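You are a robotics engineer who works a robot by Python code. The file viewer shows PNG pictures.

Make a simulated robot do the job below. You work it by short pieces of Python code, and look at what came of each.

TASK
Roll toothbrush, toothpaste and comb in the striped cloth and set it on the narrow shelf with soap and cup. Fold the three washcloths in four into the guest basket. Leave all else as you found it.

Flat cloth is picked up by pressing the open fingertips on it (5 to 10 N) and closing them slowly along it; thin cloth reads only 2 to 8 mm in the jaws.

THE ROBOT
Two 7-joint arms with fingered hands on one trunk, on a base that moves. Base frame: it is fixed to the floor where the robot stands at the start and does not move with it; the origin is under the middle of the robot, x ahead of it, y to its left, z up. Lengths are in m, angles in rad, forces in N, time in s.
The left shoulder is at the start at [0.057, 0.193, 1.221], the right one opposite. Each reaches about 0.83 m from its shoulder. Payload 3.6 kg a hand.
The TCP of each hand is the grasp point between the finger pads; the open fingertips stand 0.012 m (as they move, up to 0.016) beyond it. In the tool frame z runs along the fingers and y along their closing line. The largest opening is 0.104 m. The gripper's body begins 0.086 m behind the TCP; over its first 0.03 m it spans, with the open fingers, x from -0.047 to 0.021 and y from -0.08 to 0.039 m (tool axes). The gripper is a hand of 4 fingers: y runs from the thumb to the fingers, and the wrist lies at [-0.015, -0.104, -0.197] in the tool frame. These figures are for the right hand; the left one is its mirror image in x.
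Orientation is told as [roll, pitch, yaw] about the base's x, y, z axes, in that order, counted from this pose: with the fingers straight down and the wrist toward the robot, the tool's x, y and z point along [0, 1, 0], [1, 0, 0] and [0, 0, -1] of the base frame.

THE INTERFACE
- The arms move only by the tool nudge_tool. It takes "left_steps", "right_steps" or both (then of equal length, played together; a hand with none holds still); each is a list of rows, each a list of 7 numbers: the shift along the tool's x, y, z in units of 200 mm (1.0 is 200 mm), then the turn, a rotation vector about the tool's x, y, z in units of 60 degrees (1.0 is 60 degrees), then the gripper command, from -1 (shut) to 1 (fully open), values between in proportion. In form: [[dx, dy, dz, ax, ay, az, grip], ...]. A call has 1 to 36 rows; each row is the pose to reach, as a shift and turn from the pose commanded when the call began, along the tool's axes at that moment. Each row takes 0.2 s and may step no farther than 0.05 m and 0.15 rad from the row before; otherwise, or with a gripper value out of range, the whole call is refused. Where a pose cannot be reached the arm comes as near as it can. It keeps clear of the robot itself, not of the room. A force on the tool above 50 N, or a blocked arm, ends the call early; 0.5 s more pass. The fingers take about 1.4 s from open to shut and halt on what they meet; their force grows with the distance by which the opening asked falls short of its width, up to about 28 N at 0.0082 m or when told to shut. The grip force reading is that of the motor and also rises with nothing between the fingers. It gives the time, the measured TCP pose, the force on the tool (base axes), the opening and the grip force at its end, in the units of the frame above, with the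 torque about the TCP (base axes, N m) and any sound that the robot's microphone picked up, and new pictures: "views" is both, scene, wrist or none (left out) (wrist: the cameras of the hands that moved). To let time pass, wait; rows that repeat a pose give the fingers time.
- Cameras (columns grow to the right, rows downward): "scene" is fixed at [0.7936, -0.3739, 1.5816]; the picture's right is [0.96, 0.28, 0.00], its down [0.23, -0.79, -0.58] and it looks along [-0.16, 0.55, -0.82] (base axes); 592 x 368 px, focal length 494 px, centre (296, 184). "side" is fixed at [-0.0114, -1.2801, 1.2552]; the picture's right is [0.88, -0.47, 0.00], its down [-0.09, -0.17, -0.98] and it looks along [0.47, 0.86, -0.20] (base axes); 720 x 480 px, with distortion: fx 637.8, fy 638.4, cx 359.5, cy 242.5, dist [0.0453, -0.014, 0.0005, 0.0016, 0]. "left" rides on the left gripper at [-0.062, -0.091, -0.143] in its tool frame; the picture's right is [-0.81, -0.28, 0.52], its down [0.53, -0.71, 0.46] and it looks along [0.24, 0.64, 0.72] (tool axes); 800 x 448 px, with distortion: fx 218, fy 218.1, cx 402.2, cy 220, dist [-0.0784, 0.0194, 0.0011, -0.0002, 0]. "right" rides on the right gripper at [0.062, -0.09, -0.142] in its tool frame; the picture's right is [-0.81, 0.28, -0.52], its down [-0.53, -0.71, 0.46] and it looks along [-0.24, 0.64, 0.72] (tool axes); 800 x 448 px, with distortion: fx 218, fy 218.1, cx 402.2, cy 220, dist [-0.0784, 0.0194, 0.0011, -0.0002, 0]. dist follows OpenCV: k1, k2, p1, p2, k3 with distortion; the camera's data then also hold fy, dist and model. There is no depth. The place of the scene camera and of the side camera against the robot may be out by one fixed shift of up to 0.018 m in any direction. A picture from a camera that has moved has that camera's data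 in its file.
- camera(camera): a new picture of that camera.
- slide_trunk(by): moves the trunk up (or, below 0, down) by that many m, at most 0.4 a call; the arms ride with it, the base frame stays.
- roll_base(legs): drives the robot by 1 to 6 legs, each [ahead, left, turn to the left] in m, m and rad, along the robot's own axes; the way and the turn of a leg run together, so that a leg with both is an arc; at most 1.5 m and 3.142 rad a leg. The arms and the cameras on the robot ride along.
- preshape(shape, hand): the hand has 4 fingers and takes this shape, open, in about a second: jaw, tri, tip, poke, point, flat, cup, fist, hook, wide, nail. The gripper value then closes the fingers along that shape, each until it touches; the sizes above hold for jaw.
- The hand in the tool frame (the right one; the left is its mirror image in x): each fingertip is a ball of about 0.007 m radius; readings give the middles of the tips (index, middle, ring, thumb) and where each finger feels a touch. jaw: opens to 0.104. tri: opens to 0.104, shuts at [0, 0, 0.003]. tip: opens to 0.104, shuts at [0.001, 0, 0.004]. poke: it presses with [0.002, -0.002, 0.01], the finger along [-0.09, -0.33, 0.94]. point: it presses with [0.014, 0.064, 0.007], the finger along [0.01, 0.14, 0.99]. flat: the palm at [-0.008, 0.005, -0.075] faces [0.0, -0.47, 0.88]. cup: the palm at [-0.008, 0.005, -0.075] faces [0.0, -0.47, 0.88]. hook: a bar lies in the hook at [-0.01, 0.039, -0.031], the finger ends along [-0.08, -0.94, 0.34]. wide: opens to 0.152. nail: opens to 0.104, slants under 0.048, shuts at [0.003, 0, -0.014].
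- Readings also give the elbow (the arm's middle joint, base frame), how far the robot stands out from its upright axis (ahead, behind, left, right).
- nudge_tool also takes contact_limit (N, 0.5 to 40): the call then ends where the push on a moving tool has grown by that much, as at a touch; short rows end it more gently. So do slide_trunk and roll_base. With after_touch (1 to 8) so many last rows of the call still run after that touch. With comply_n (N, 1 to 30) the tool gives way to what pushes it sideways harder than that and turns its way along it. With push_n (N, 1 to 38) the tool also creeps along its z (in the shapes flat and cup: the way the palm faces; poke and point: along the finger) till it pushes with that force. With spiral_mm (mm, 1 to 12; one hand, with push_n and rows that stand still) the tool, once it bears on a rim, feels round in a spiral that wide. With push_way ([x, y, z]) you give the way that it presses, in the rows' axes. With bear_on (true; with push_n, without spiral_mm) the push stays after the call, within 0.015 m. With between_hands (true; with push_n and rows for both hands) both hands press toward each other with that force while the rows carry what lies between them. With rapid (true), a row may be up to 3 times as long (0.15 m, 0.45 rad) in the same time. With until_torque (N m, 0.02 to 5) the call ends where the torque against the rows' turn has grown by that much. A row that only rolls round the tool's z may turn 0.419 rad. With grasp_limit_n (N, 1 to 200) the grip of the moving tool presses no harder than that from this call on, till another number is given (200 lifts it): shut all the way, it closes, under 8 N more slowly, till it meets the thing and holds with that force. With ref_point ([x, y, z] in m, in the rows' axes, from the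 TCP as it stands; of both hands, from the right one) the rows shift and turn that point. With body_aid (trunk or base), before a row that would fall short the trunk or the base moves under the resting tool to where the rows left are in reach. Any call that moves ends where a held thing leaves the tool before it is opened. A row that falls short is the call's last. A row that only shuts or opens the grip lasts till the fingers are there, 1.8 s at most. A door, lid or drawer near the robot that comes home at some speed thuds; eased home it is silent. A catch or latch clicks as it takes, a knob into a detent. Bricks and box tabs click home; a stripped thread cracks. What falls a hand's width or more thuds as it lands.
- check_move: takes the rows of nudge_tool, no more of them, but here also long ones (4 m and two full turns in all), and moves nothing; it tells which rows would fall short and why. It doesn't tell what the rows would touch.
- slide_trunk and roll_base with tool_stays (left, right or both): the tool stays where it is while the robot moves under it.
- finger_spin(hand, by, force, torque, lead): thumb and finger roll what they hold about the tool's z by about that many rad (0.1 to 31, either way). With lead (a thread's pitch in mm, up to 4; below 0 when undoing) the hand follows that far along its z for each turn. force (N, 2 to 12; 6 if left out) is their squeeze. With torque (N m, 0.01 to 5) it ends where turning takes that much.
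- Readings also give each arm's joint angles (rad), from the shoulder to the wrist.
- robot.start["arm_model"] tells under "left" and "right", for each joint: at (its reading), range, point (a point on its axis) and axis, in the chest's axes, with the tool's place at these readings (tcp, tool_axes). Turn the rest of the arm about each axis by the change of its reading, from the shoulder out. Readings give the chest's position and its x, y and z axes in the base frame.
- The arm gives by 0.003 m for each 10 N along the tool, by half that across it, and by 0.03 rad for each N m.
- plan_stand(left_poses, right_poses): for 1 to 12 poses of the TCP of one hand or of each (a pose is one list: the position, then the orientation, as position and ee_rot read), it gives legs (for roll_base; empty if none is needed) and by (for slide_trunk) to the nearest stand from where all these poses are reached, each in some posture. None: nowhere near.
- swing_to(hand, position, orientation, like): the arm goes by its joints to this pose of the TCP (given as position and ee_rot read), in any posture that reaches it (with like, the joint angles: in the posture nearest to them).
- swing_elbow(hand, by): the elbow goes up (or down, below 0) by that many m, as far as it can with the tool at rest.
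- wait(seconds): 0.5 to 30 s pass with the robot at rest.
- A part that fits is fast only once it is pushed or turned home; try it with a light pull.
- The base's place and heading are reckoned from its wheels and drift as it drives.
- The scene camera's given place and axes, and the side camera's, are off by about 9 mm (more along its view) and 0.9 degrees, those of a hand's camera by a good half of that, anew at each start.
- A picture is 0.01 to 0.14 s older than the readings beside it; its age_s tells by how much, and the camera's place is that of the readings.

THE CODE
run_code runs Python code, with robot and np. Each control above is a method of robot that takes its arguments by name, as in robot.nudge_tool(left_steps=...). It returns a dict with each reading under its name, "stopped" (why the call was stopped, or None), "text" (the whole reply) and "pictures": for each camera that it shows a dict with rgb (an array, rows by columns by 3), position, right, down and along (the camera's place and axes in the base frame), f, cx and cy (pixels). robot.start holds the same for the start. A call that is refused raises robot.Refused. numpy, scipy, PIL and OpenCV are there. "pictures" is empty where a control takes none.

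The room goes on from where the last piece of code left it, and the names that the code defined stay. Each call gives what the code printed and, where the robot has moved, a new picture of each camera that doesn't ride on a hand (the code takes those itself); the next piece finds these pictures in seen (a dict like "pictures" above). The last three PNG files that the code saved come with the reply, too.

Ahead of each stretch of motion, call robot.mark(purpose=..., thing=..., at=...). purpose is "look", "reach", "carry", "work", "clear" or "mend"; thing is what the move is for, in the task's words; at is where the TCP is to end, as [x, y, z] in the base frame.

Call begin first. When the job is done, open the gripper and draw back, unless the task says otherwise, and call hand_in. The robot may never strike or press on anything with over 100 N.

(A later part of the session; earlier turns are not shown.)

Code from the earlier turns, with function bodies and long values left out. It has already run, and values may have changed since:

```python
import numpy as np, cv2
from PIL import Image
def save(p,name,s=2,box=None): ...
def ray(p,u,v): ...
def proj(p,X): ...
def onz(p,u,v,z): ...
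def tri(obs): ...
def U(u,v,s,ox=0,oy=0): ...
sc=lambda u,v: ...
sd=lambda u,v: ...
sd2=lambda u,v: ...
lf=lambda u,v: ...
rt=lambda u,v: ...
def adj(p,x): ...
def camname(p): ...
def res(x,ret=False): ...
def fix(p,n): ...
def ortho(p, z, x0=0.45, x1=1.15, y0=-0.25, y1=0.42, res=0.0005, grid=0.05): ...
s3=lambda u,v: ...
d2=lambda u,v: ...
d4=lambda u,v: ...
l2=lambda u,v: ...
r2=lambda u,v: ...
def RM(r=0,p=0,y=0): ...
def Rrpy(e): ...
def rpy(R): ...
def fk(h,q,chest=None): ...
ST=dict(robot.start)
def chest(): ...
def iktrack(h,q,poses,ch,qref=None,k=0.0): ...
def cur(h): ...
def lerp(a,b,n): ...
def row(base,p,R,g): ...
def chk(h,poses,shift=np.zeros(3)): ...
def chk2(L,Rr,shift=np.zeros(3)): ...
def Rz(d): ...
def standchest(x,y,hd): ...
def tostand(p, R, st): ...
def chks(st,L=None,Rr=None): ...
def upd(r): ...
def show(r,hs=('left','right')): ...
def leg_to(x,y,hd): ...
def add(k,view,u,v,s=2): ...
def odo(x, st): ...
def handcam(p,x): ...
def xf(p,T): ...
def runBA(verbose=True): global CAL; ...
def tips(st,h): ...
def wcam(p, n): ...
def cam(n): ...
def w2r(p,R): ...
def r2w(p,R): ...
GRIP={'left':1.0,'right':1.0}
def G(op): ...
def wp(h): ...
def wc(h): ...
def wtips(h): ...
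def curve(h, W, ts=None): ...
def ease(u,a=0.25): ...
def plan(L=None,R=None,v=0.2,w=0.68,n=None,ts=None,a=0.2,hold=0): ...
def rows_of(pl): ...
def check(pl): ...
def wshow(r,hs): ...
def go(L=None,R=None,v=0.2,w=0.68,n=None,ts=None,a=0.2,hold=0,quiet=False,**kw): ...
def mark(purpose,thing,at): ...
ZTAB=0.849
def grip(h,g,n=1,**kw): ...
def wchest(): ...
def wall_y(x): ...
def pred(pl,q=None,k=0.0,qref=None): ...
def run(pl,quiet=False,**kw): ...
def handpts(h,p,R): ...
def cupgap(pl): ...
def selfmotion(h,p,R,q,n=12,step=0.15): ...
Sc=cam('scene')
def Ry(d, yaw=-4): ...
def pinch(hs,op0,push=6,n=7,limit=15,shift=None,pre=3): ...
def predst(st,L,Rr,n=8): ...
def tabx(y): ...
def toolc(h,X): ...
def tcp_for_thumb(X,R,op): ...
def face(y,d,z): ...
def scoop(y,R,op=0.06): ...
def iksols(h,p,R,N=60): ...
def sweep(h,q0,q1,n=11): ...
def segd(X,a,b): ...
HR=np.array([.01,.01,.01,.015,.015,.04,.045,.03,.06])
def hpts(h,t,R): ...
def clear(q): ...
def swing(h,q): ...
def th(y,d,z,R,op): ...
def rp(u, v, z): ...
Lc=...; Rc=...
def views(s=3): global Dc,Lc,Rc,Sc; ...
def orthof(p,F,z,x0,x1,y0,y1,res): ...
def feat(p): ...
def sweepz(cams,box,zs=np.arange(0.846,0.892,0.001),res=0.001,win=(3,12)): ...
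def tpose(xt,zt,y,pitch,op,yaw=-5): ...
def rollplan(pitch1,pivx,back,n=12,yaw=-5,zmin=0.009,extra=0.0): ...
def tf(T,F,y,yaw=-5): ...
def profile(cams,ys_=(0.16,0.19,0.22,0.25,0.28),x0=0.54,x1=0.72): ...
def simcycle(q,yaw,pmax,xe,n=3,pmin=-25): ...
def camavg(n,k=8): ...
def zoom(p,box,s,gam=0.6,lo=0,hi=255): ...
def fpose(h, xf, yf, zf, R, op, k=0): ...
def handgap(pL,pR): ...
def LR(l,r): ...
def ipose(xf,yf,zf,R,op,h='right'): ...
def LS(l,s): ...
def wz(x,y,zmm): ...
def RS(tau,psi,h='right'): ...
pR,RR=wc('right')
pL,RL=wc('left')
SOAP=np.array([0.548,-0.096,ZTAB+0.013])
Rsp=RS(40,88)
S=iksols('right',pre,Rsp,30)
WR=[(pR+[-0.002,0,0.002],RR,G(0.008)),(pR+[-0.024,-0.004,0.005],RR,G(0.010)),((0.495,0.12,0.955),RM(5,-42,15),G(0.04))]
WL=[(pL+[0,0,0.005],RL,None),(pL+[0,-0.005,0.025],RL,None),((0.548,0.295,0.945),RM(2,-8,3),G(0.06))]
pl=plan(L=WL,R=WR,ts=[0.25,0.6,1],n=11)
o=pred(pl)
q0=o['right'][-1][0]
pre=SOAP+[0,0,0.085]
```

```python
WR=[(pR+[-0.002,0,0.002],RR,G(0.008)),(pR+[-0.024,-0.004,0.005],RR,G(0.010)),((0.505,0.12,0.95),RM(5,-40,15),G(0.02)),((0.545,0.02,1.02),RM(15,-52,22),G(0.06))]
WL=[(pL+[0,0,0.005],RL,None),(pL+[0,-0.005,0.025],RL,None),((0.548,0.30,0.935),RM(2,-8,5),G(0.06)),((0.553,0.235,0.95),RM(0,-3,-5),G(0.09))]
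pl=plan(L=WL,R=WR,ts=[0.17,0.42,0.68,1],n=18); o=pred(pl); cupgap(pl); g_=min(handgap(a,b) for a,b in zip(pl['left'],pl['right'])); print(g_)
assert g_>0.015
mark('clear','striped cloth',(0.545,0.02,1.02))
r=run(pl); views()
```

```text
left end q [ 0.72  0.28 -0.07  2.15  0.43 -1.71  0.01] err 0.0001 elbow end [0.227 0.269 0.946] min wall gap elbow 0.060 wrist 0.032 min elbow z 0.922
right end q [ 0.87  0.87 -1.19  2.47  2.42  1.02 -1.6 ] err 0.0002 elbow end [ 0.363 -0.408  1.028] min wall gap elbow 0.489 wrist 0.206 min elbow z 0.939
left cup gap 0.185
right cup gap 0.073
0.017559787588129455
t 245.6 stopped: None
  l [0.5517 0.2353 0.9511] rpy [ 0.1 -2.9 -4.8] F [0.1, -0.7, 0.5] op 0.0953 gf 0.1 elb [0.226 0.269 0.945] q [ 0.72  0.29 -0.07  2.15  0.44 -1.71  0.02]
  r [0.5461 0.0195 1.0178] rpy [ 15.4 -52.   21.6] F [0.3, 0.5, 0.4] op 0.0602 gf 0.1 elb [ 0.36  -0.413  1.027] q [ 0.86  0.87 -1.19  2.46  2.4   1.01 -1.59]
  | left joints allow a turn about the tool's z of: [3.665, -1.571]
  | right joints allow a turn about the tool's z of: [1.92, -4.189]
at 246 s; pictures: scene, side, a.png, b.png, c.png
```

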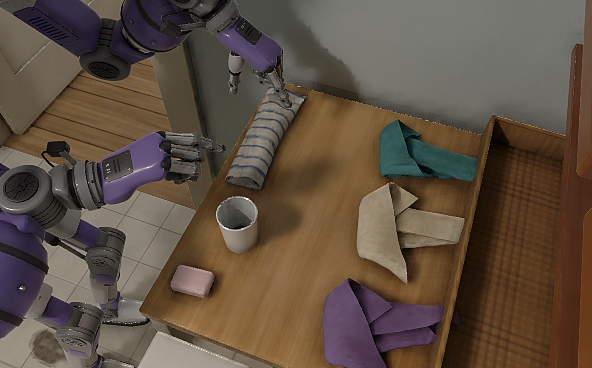

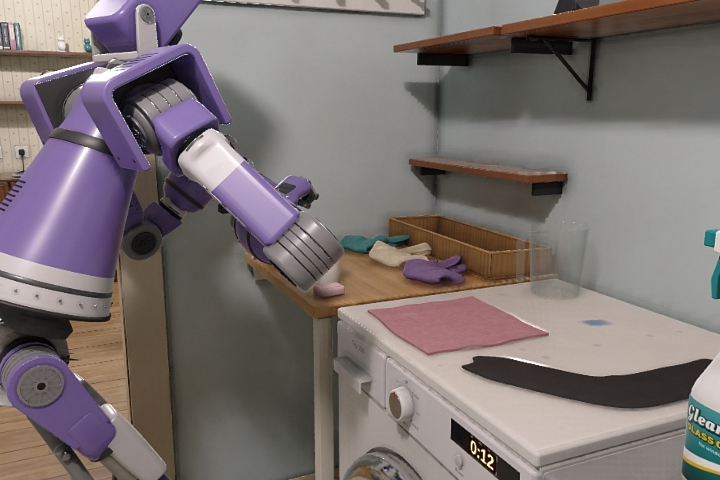

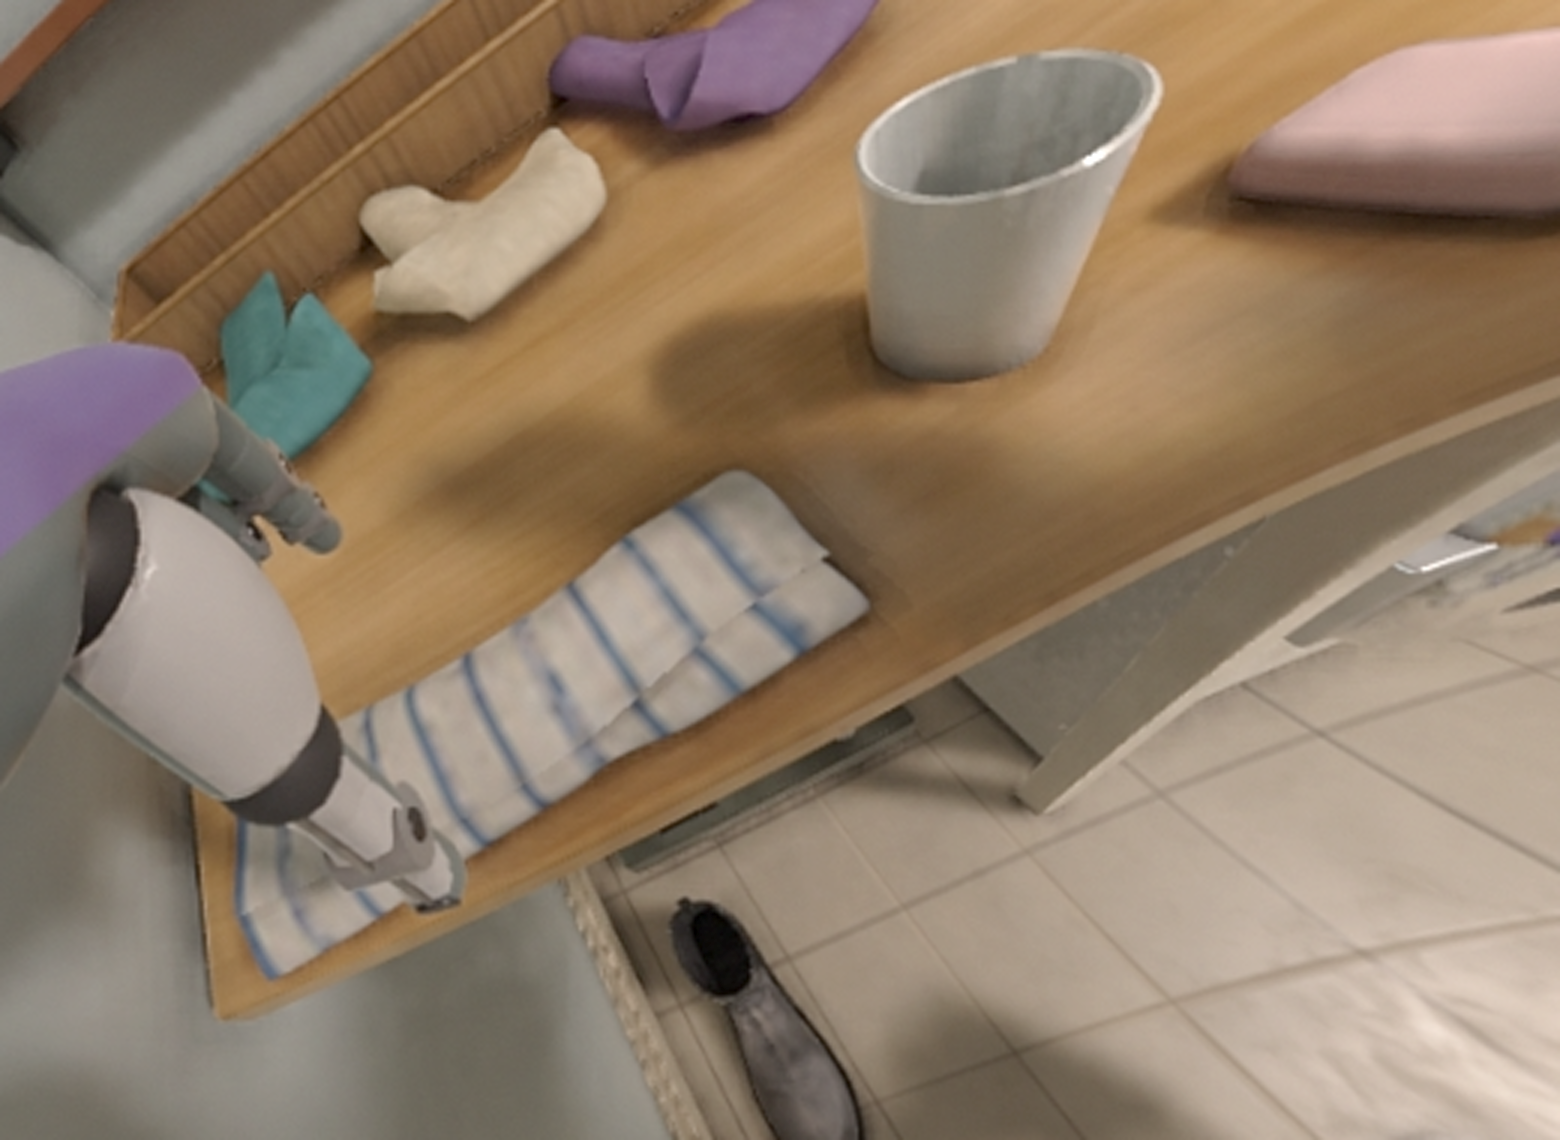

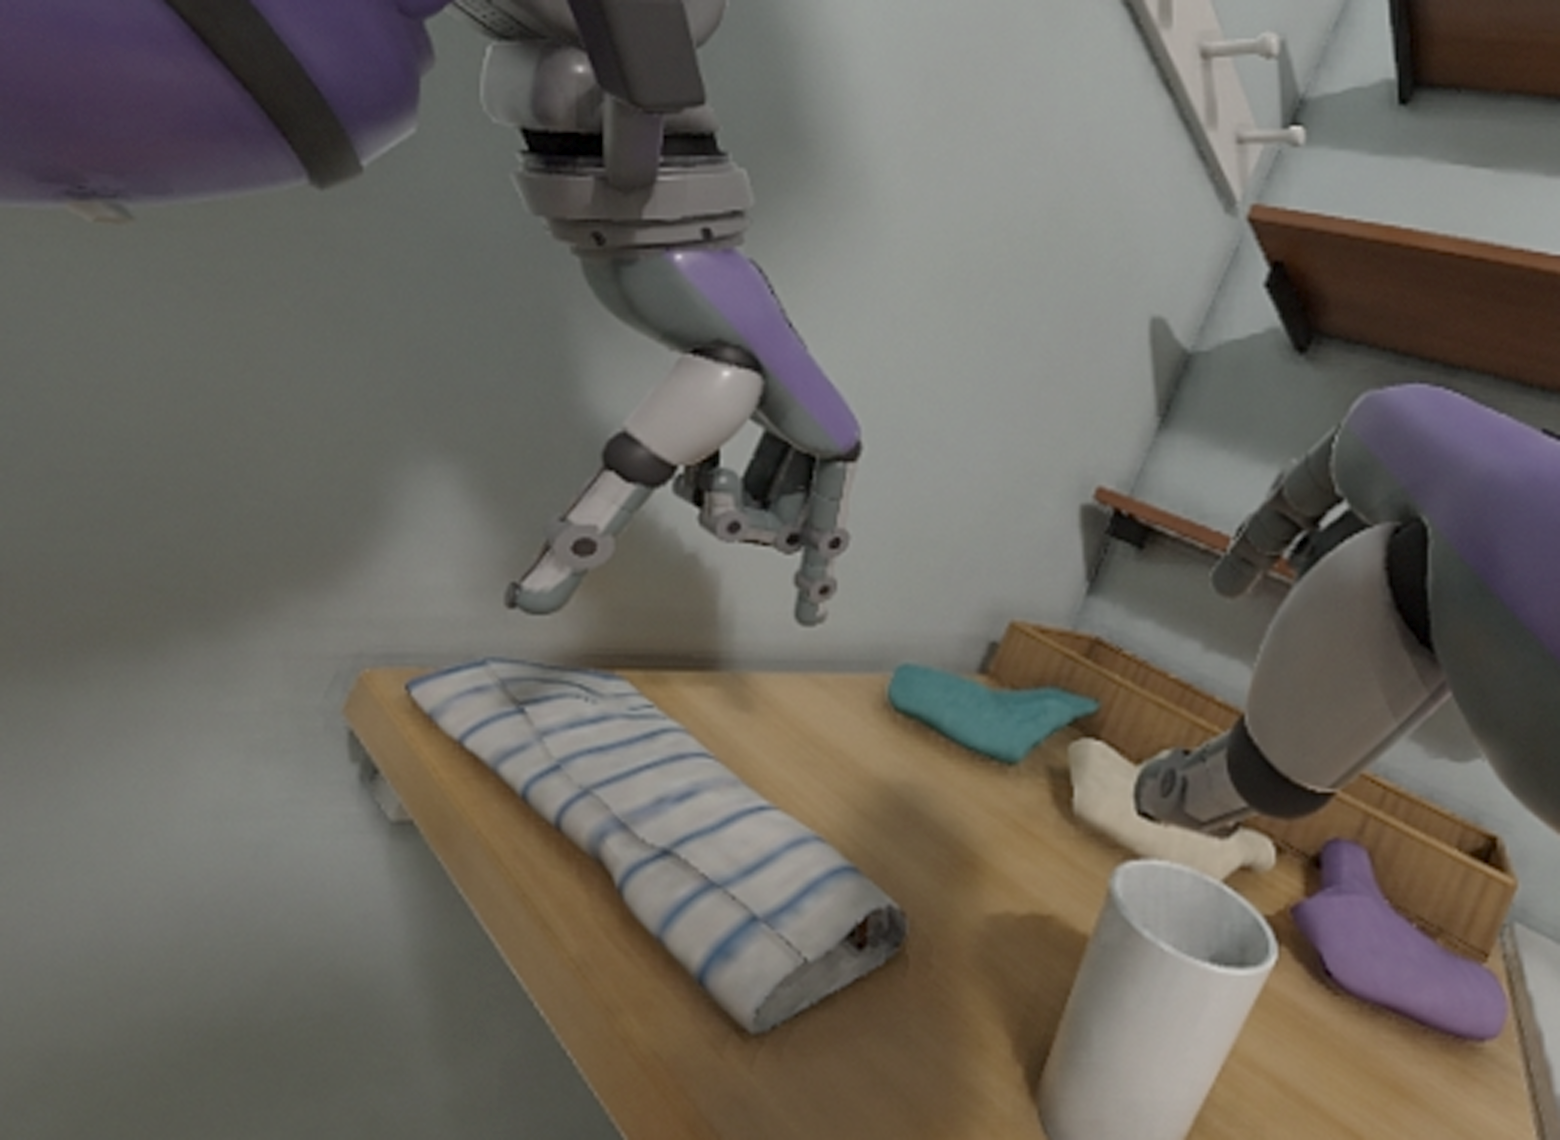

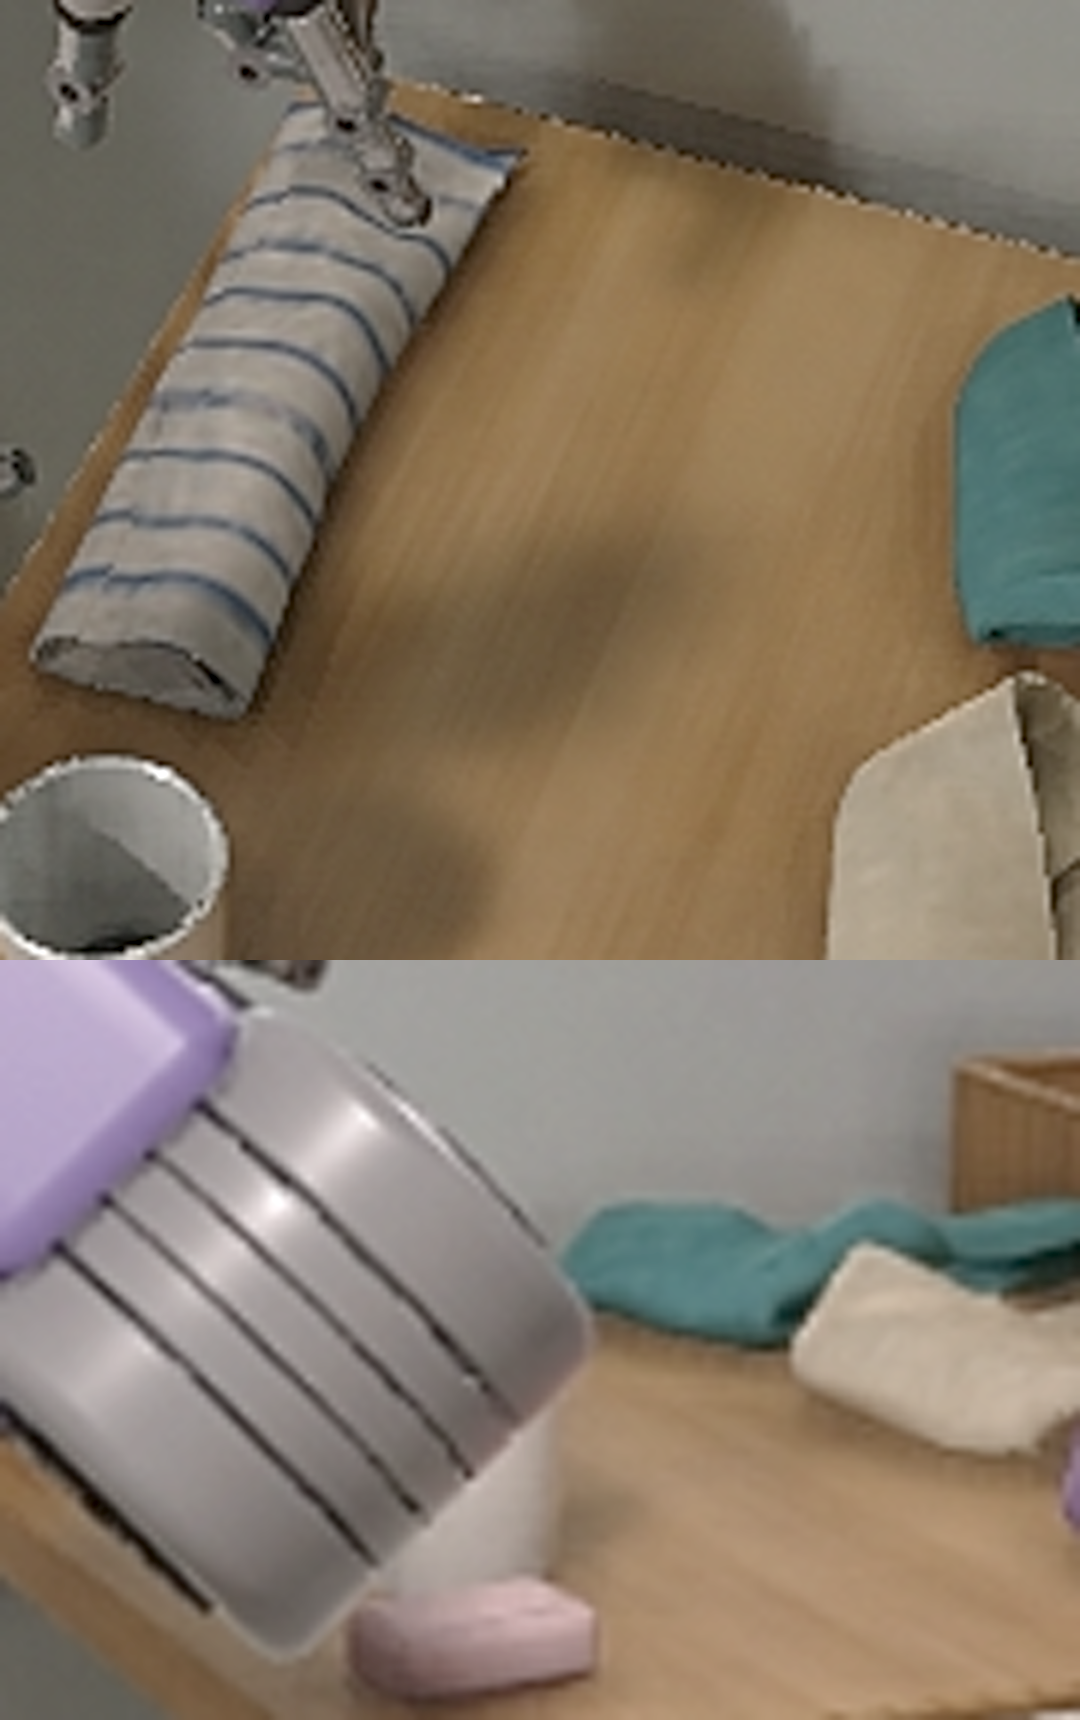

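```python
q0=np.array(ST['right_joint angles'])
q1=iktrack('right',[0.24,0.61,-0.02,2.42,0.64,-1.18,1.02],[(SOAP+[0,0,0.085],Rsp)],wchest())[-1][0]; sweep('right',q0,q1)
A=ortho(Lc,ZTAB+0.012,0.48,0.66,-0.15,0.38,0.0005,0.02); B=ortho(Sc,ZTAB+0.012,0.48,0.66,-0.15,0.38,0.0005,0.02); C=ortho(Rc,ZTAB+0.012,0.48,0.66,-0.15,0.38,0.0005,0.02)
Image.fromarray(np.vstack([np.array(A),np.array(B),np.array(C)])).save('a.png')
```

```text
0.0 tcp [0.54 0.02 1.02] fing [0.57 0.03 1.04] thumb [0.53 0.02 0.98] cam [ 0.37 -0.03  1.04] wr [ 0.37 -0.12  1.05] elb [ 0.36 -0.41  1.03]
0.1 tcp [0.53 0.05 1.08] fing [0.56 0.06 1.11] thumb [0.52 0.05 1.04] cam [ 0.37 -0.03  1.07] wr [ 0.38 -0.12  1.06] elb [ 0.35 -0.41  1.02]
0.2 tcp [0.51 0.06 1.12] fing [0.53 0.07 1.15] thumb [0.49 0.07 1.08] cam [ 0.36 -0.04  1.09] wr [ 0.39 -0.12  1.06] elb [ 0.34 -0.4   1.01]
0.3 tcp [0.48 0.07 1.14] fing [0.5  0.08 1.18] thumb [0.47 0.08 1.11] cam [ 0.35 -0.05  1.1 ] wr [ 0.4  -0.13  1.07] elb [ 0.33 -0.4   1.  ]
0.4 tcp [0.46 0.07 1.15] fing [0.47 0.08 1.18] thumb [0.44 0.08 1.11] cam [ 0.35 -0.07  1.11] wr [ 0.41 -0.14  1.08] elb [ 0.32 -0.4   0.99]
0.5 tcp [0.45 0.07 1.13] fing [0.46 0.09 1.16] thumb [0.43 0.07 1.09] cam [ 0.35 -0.08  1.11] wr [ 0.42 -0.15  1.08] elb [ 0.31 -0.4   0.99]
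0.6 tcp [0.45 0.06 1.1 ] fing [0.47 0.09 1.13] thumb [0.43 0.06 1.07] cam [ 0.36 -0.09  1.11] wr [ 0.42 -0.16  1.08] elb [ 0.3  -0.4   0.98]
0.7 tcp [0.47 0.05 1.06] fing [0.49 0.07 1.08] thumb [0.44 0.04 1.03] cam [ 0.37 -0.1   1.11] wr [ 0.43 -0.17  1.09] elb [ 0.28 -0.4   0.97]
0.8 tcp [0.49 0.02 1.02] fing [0.52 0.04 1.03] thumb [0.46 0.01 1.  ] cam [ 0.39 -0.11  1.11] wr [ 0.44 -0.19  1.09] elb [ 0.27 -0.39  0.97]
0.9 tcp [ 0.52 -0.03  0.98] fing [ 0.56 -0.01  0.98] thumb [ 0.48 -0.04  0.97] cam [ 0.42 -0.12  1.11] wr [ 0.44 -0.21  1.09] elb [ 0.25 -0.39  0.97]
1.0 tcp [ 0.55 -0.1   0.95] fing [ 0.59 -0.09  0.94] thumb [ 0.51 -0.09  0.94] cam [ 0.46 -0.14  1.1 ] wr [ 0.44 -0.23  1.09] elb [ 0.23 -0.39  0.96]
at 246 s; pictures: a.png
```

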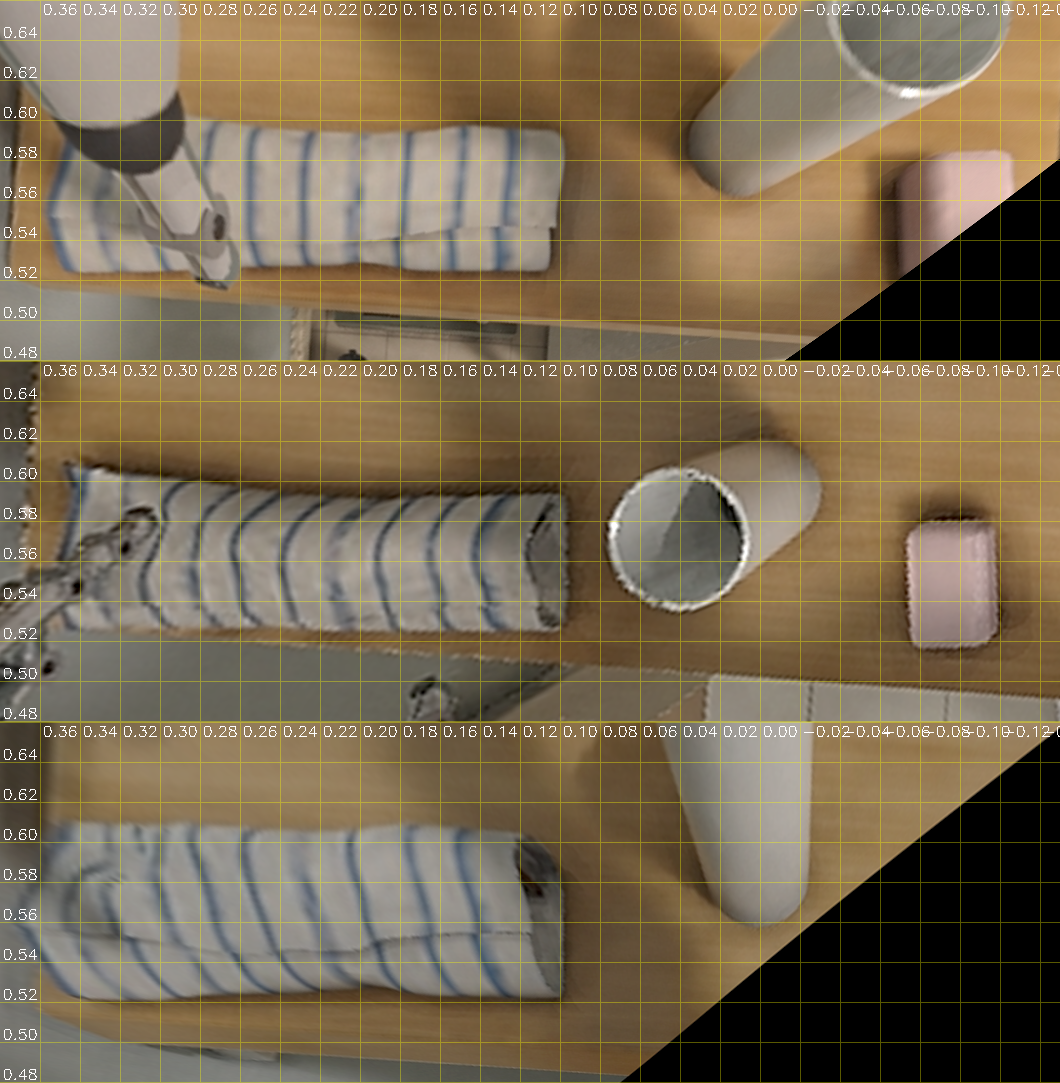

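```python
SOAP=np.array([0.549,-0.096,ZTAB+0.0135])
o1=iktrack('right',[0.24,0.55,-0.02,2.42,0.64,-1.18,1.02],[(np.array([0.553,-0.10,0.965]),Rsp)],wchest())[-1]; q1=o1[0]; print(q1.round(2),o1[1])
mark('reach','soap',(0.553,-0.10,0.965))
r=swing('right',q1)
mark('reach','rolled striped cloth',(0.559,0.207,0.863))
r=upd(robot.preshape(shape='jaw',hand='left')); GRIP['left']=1.0; wshow(r,['left'])
views()
print(wtips('right').round(4))
```

```text
[ 0.29  0.61  0.02  2.44  0.69 -1.25  1.02] 5.465859891791498e-06
t 249.0 stopped: None
  r [ 0.5524 -0.1009  0.9654] rpy [39.9 -0.1 -2. ] F [1.3, 0.4, -0.6] op 0.0605 gf 0.1 elb [ 0.256 -0.424  0.992] q [ 0.28  0.76 -0.05  2.44  0.68 -1.14  1.14]
t 249.9 stopped: None
  l [0.5516 0.2354 0.951 ] rpy [-0.1 -2.9 -4.8] F [-0.1, 0.0, 0.0] op 0.0963 gf 0.0 elb [0.228 0.265 0.946] q [ 0.72  0.28 -0.06  2.15  0.43 -1.72  0.01]
[[ 0.5901 -0.0973  0.9621]
 [ 0.5483 -0.1342  0.996 ]
 [ 0.5444 -0.1522  0.9906]
 [ 0.5152 -0.0956  0.9624]]
at 250 s; pictures: scene, side, a.png, b.png, c.png
```

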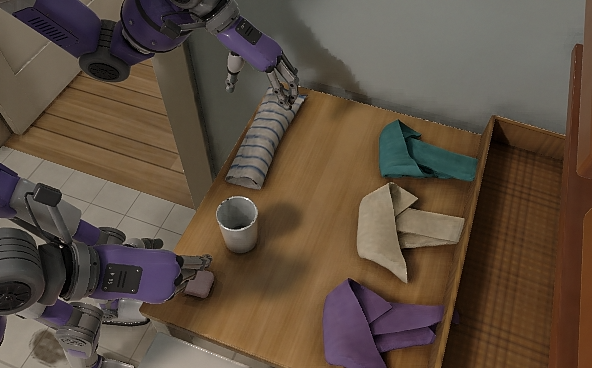

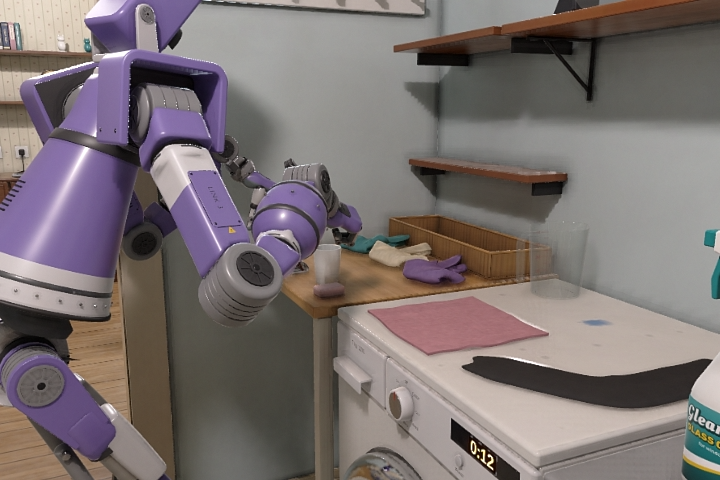

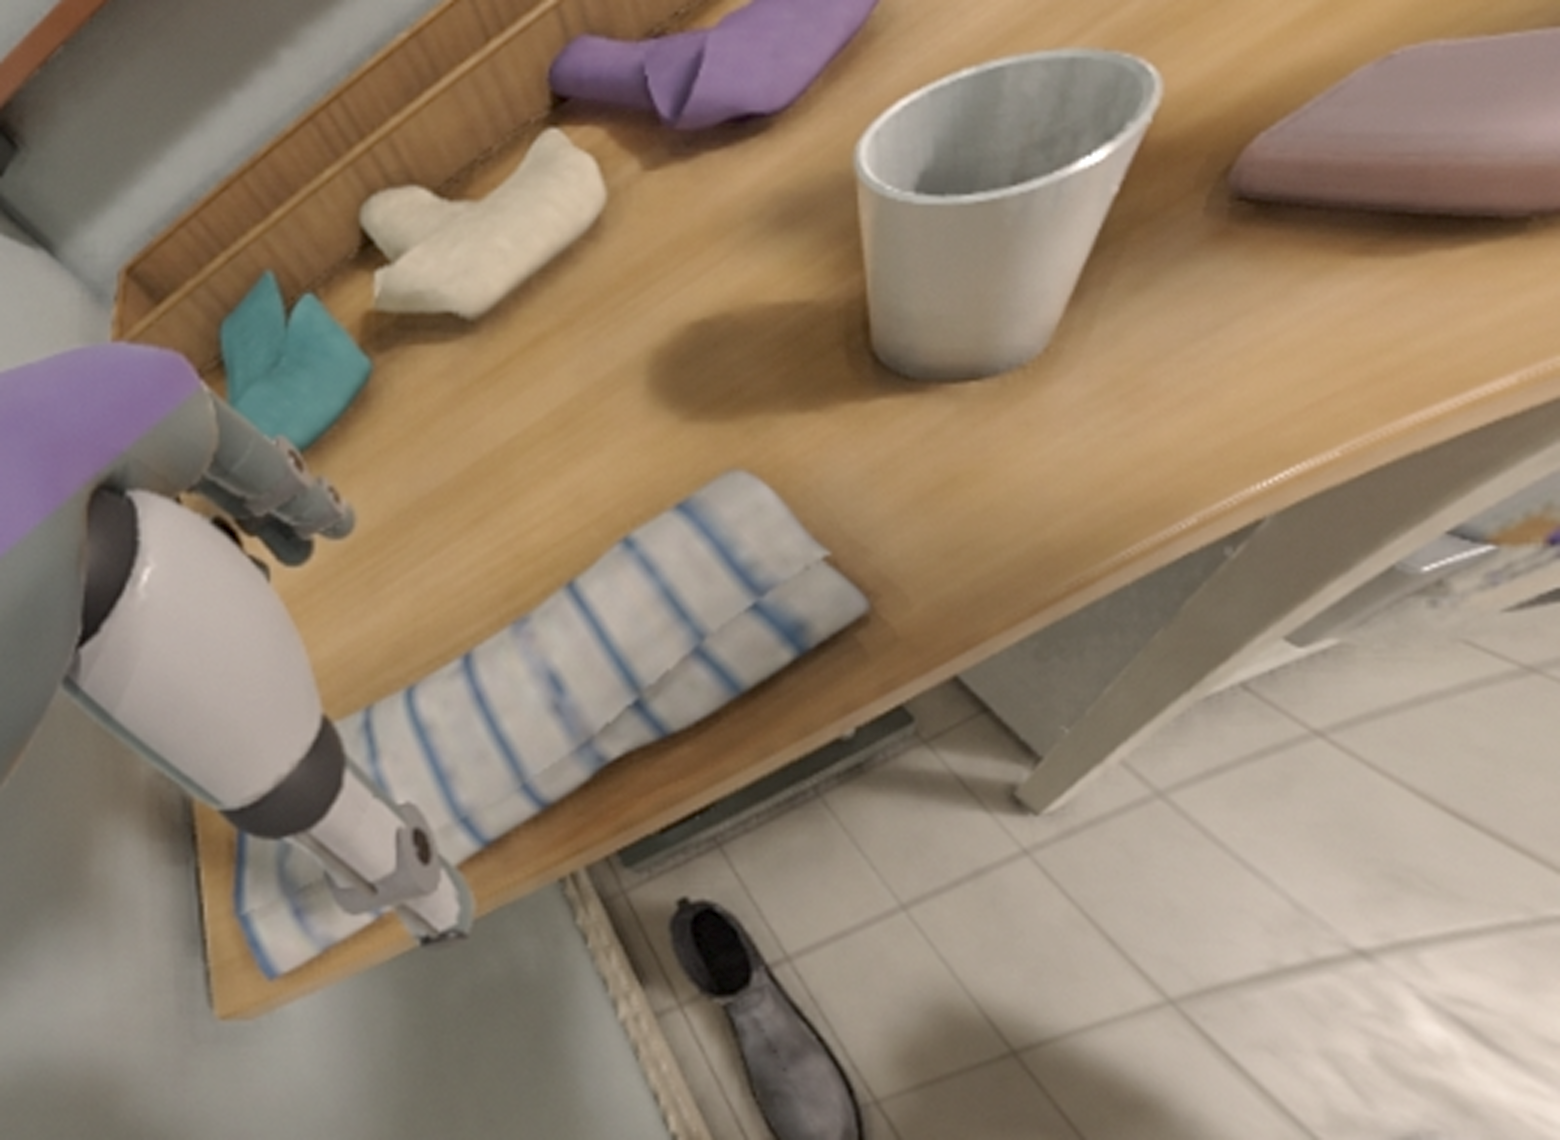

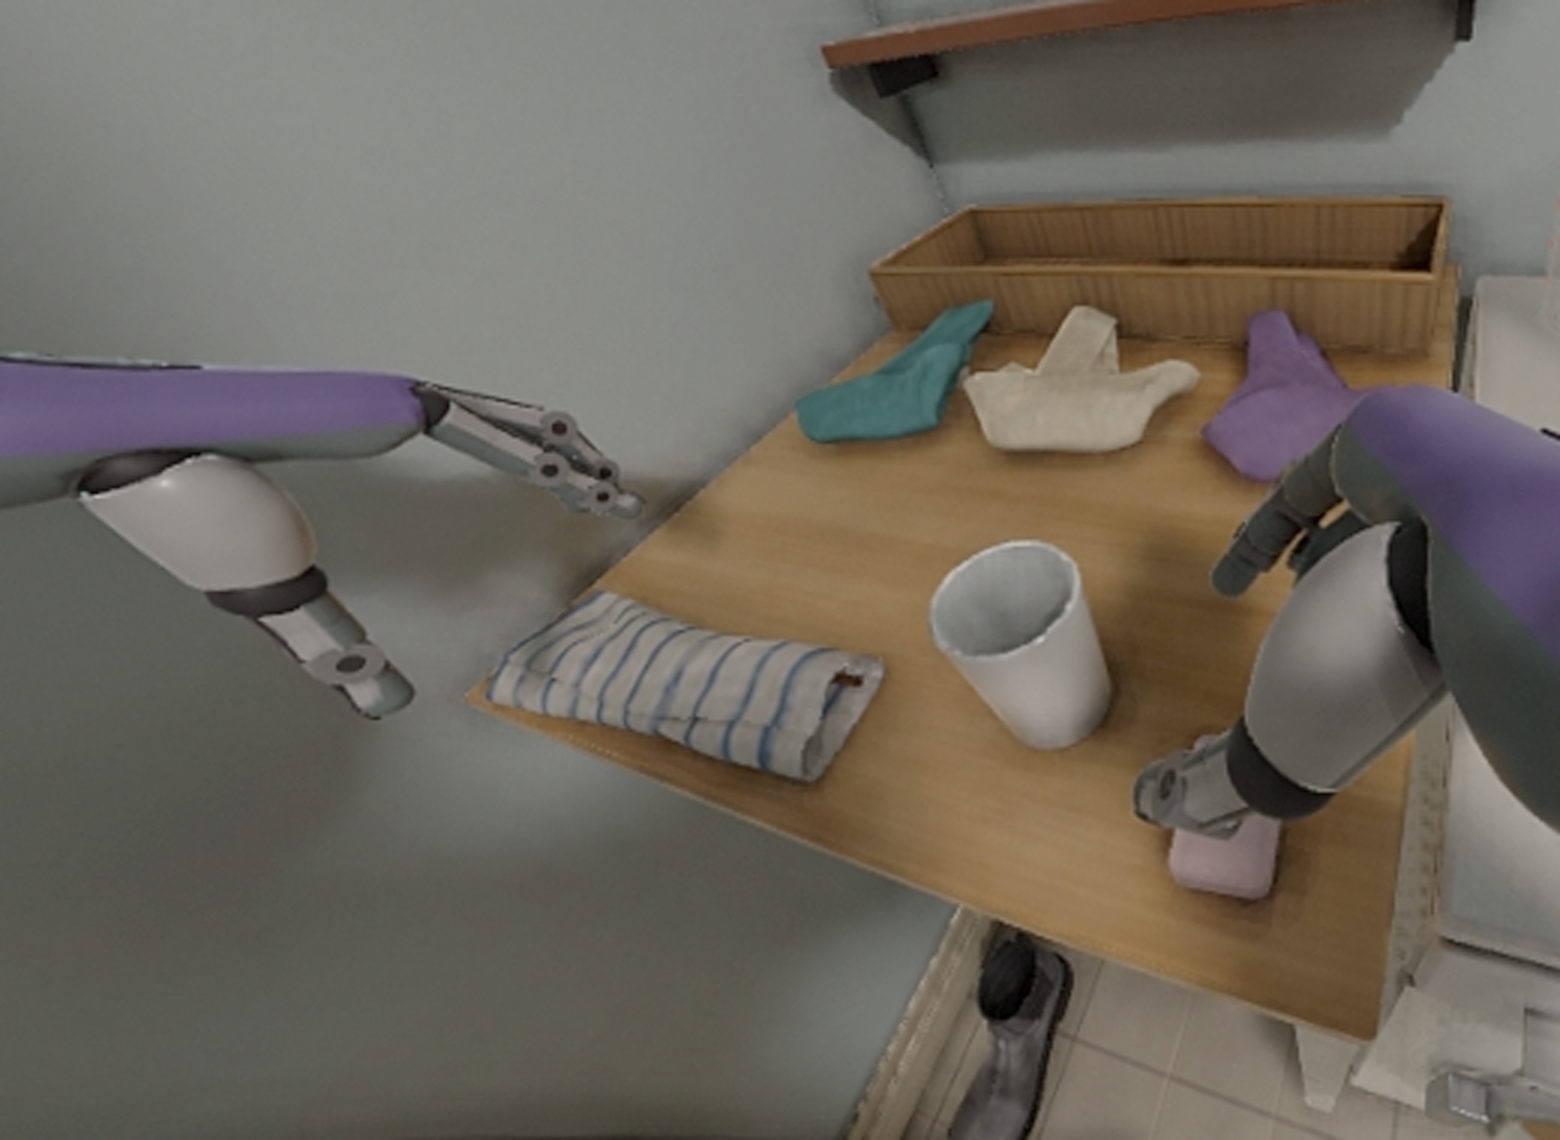

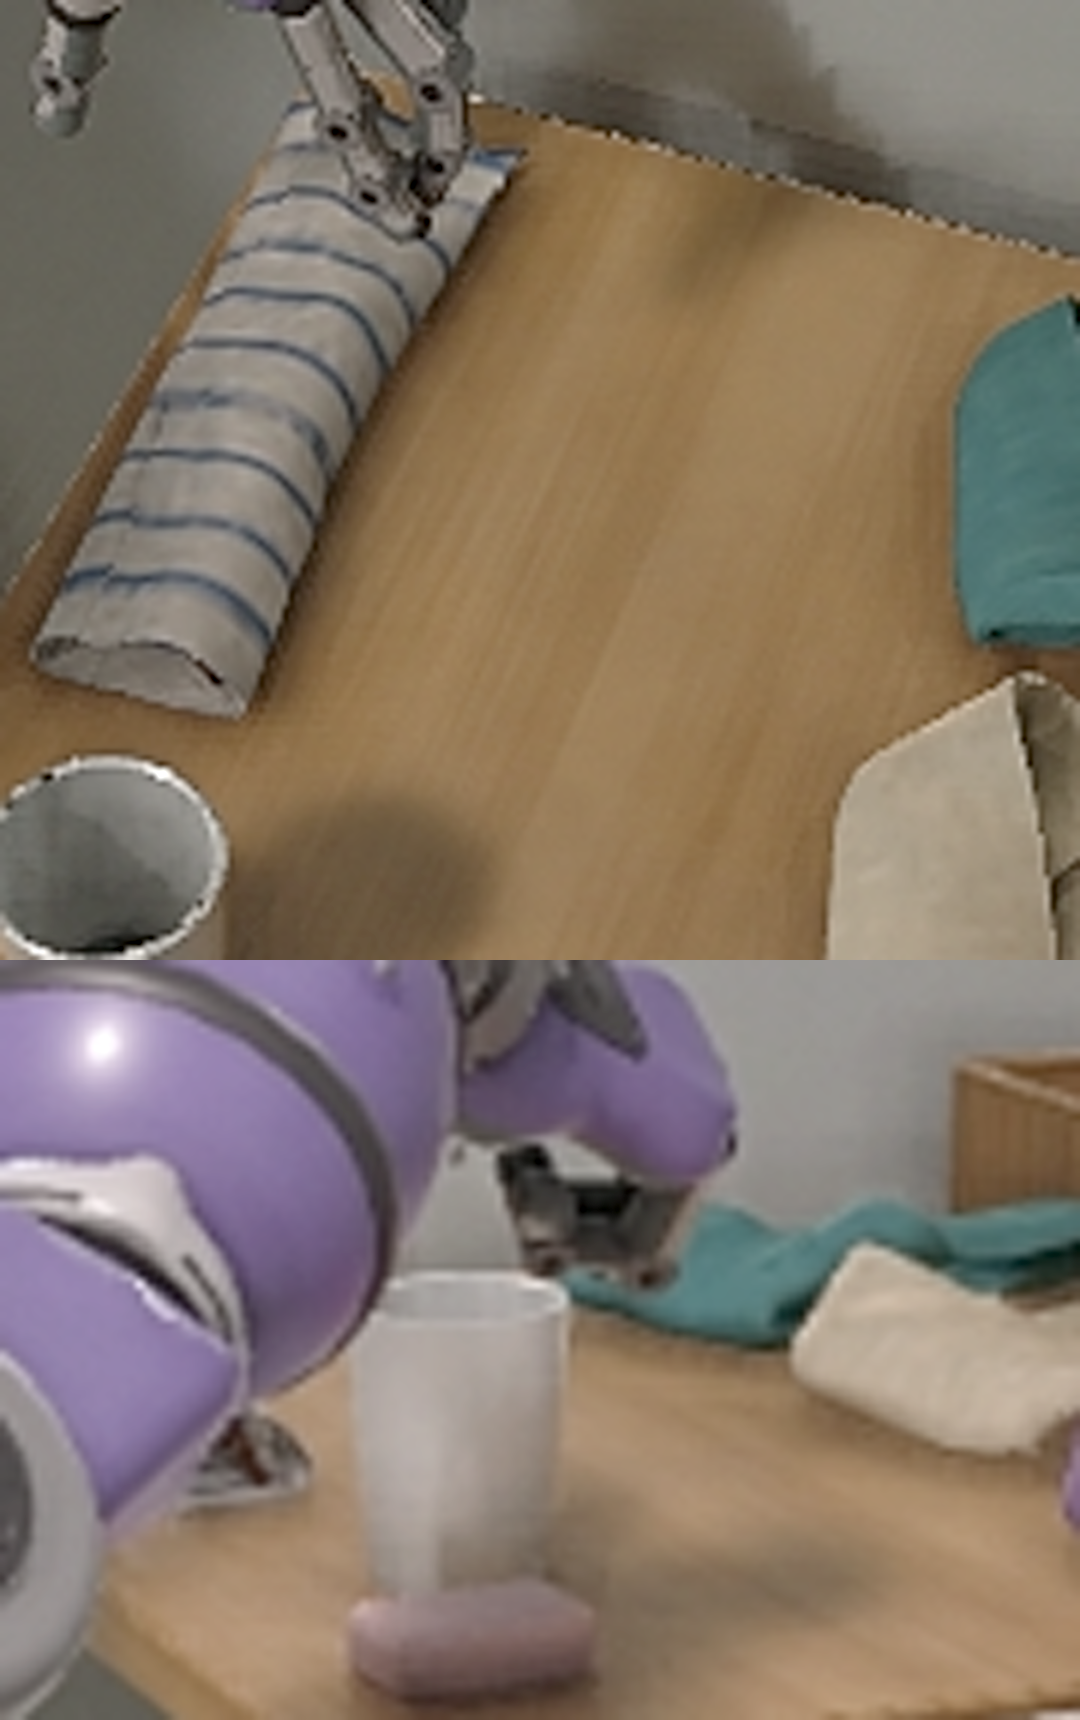

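```python
RL0=RM(0,0,-3); pLr=np.array([0.559,0.207,0.8632]); pS=np.array([0.549,-0.1003,0.8648])
pl=plan(L=[(pLr+[0,0.003,0.04],RL0,G(0.09)),(pLr,RL0,G(0.086))],R=[(pS+[0,0,0.04],Rsp,G(0.088)),(pS,Rsp,G(0.084))],ts=[0.55,1],n=7,a=0.35)
pred(pl); cupgap(pl)
mark('reach','rolled striped cloth and soap',pLr)
r=run(pl)
if not r['stopped'] and abs(ST['left_ft_force'][2])<5 and abs(ST['right_ft_force'][2])<5:
    pl={'left':[(pLr,RL0,G(o)) for o in (0.075,0.065,0.055,0.047,0.040,0.033,0.026,0.02)],'right':[(pS,Rsp,G(o)) for o in (0.075,0.067,0.061,0.056,0.05,0.05,0.05,0.05)]}
    r=run(pl,grasp_limit_n=6.5)
print(wtips('left').round(4)); views()
```

```text
left end q [ 0.6   0.22 -0.17  2.01  0.28 -1.5   0.03] err 0.0000 elbow end [0.199 0.241 0.928] min wall gap elbow 0.071 wrist 0.070 min elbow z 0.928
right end q [ 0.13  0.66 -0.14  2.23  0.56 -0.85  1.  ] err 0.0001 elbow end [ 0.211 -0.409  0.975] min wall gap elbow 0.747 wrist 0.562 min elbow z 0.975
left cup gap 0.151
right cup gap 0.066
t 251.9 stopped: None
  l [0.5586 0.2056 0.8636] rpy [-0.1  0.1 -3.2] F [0.7, -0.5, 0.0] op 0.0882 gf 0.0 elb [0.196 0.238 0.926] q [ 0.6   0.23 -0.18  2.01  0.28 -1.5   0.03]
  r [ 0.548  -0.0994  0.8646] rpy [40.1  0.  -1.8] F [-0.8, 0.4, -0.3] op 0.0864 gf 0.0 elb [ 0.209 -0.407  0.974] q [ 0.13  0.66 -0.14  2.23  0.56 -0.85  0.99]
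  | left joints allow a turn about the tool's z of: [3.491, -1.92]
  | right joints allow a turn about the tool's z of: [1.222, -0.524]
t 255.2 stopped: None
  l [0.5593 0.208  0.8641] rpy [-0.1  0.1 -3.2] F [1.4, -0.4, 2.8] op 0.0411 gf 6.2 elb [0.199 0.242 0.928] q [ 0.6   0.23 -0.18  2.01  0.29 -1.5   0.03]
  r [ 0.548  -0.0994  0.8649] rpy [40.  -0.1 -1.9] F [1.5, 0.2, -0.9] op 0.0554 gf 6.9 elb [ 0.209 -0.407  0.974] q [ 0.13  0.66 -0.14  2.24  0.55 -0.85  1.  ]
  | left_mean force: [0.07, 0.16, 0.73]
  | left_touch: [-, -, -, [-0.0001, -0.0199, 0.0024]]
  | right_mean force: [0.08, -0.22, 0.07]
  | right_touch: [[-0.0005, 0.03, 0.0049], -, -, [0.0005, -0.0301, 0.0028]]
  | left joints allow a turn about the tool's z of: [3.491, -1.92]
  | right joints allow a turn about the tool's z of: [1.222, -0.524]
[[0.5863 0.2004 0.8597]
 [0.5867 0.2163 0.861 ]
 [0.587  0.2341 0.8632]
 [0.5327 0.2098 0.8605]]
at 256 s; pictures: scene, side, a.png, b.png, c.png
```

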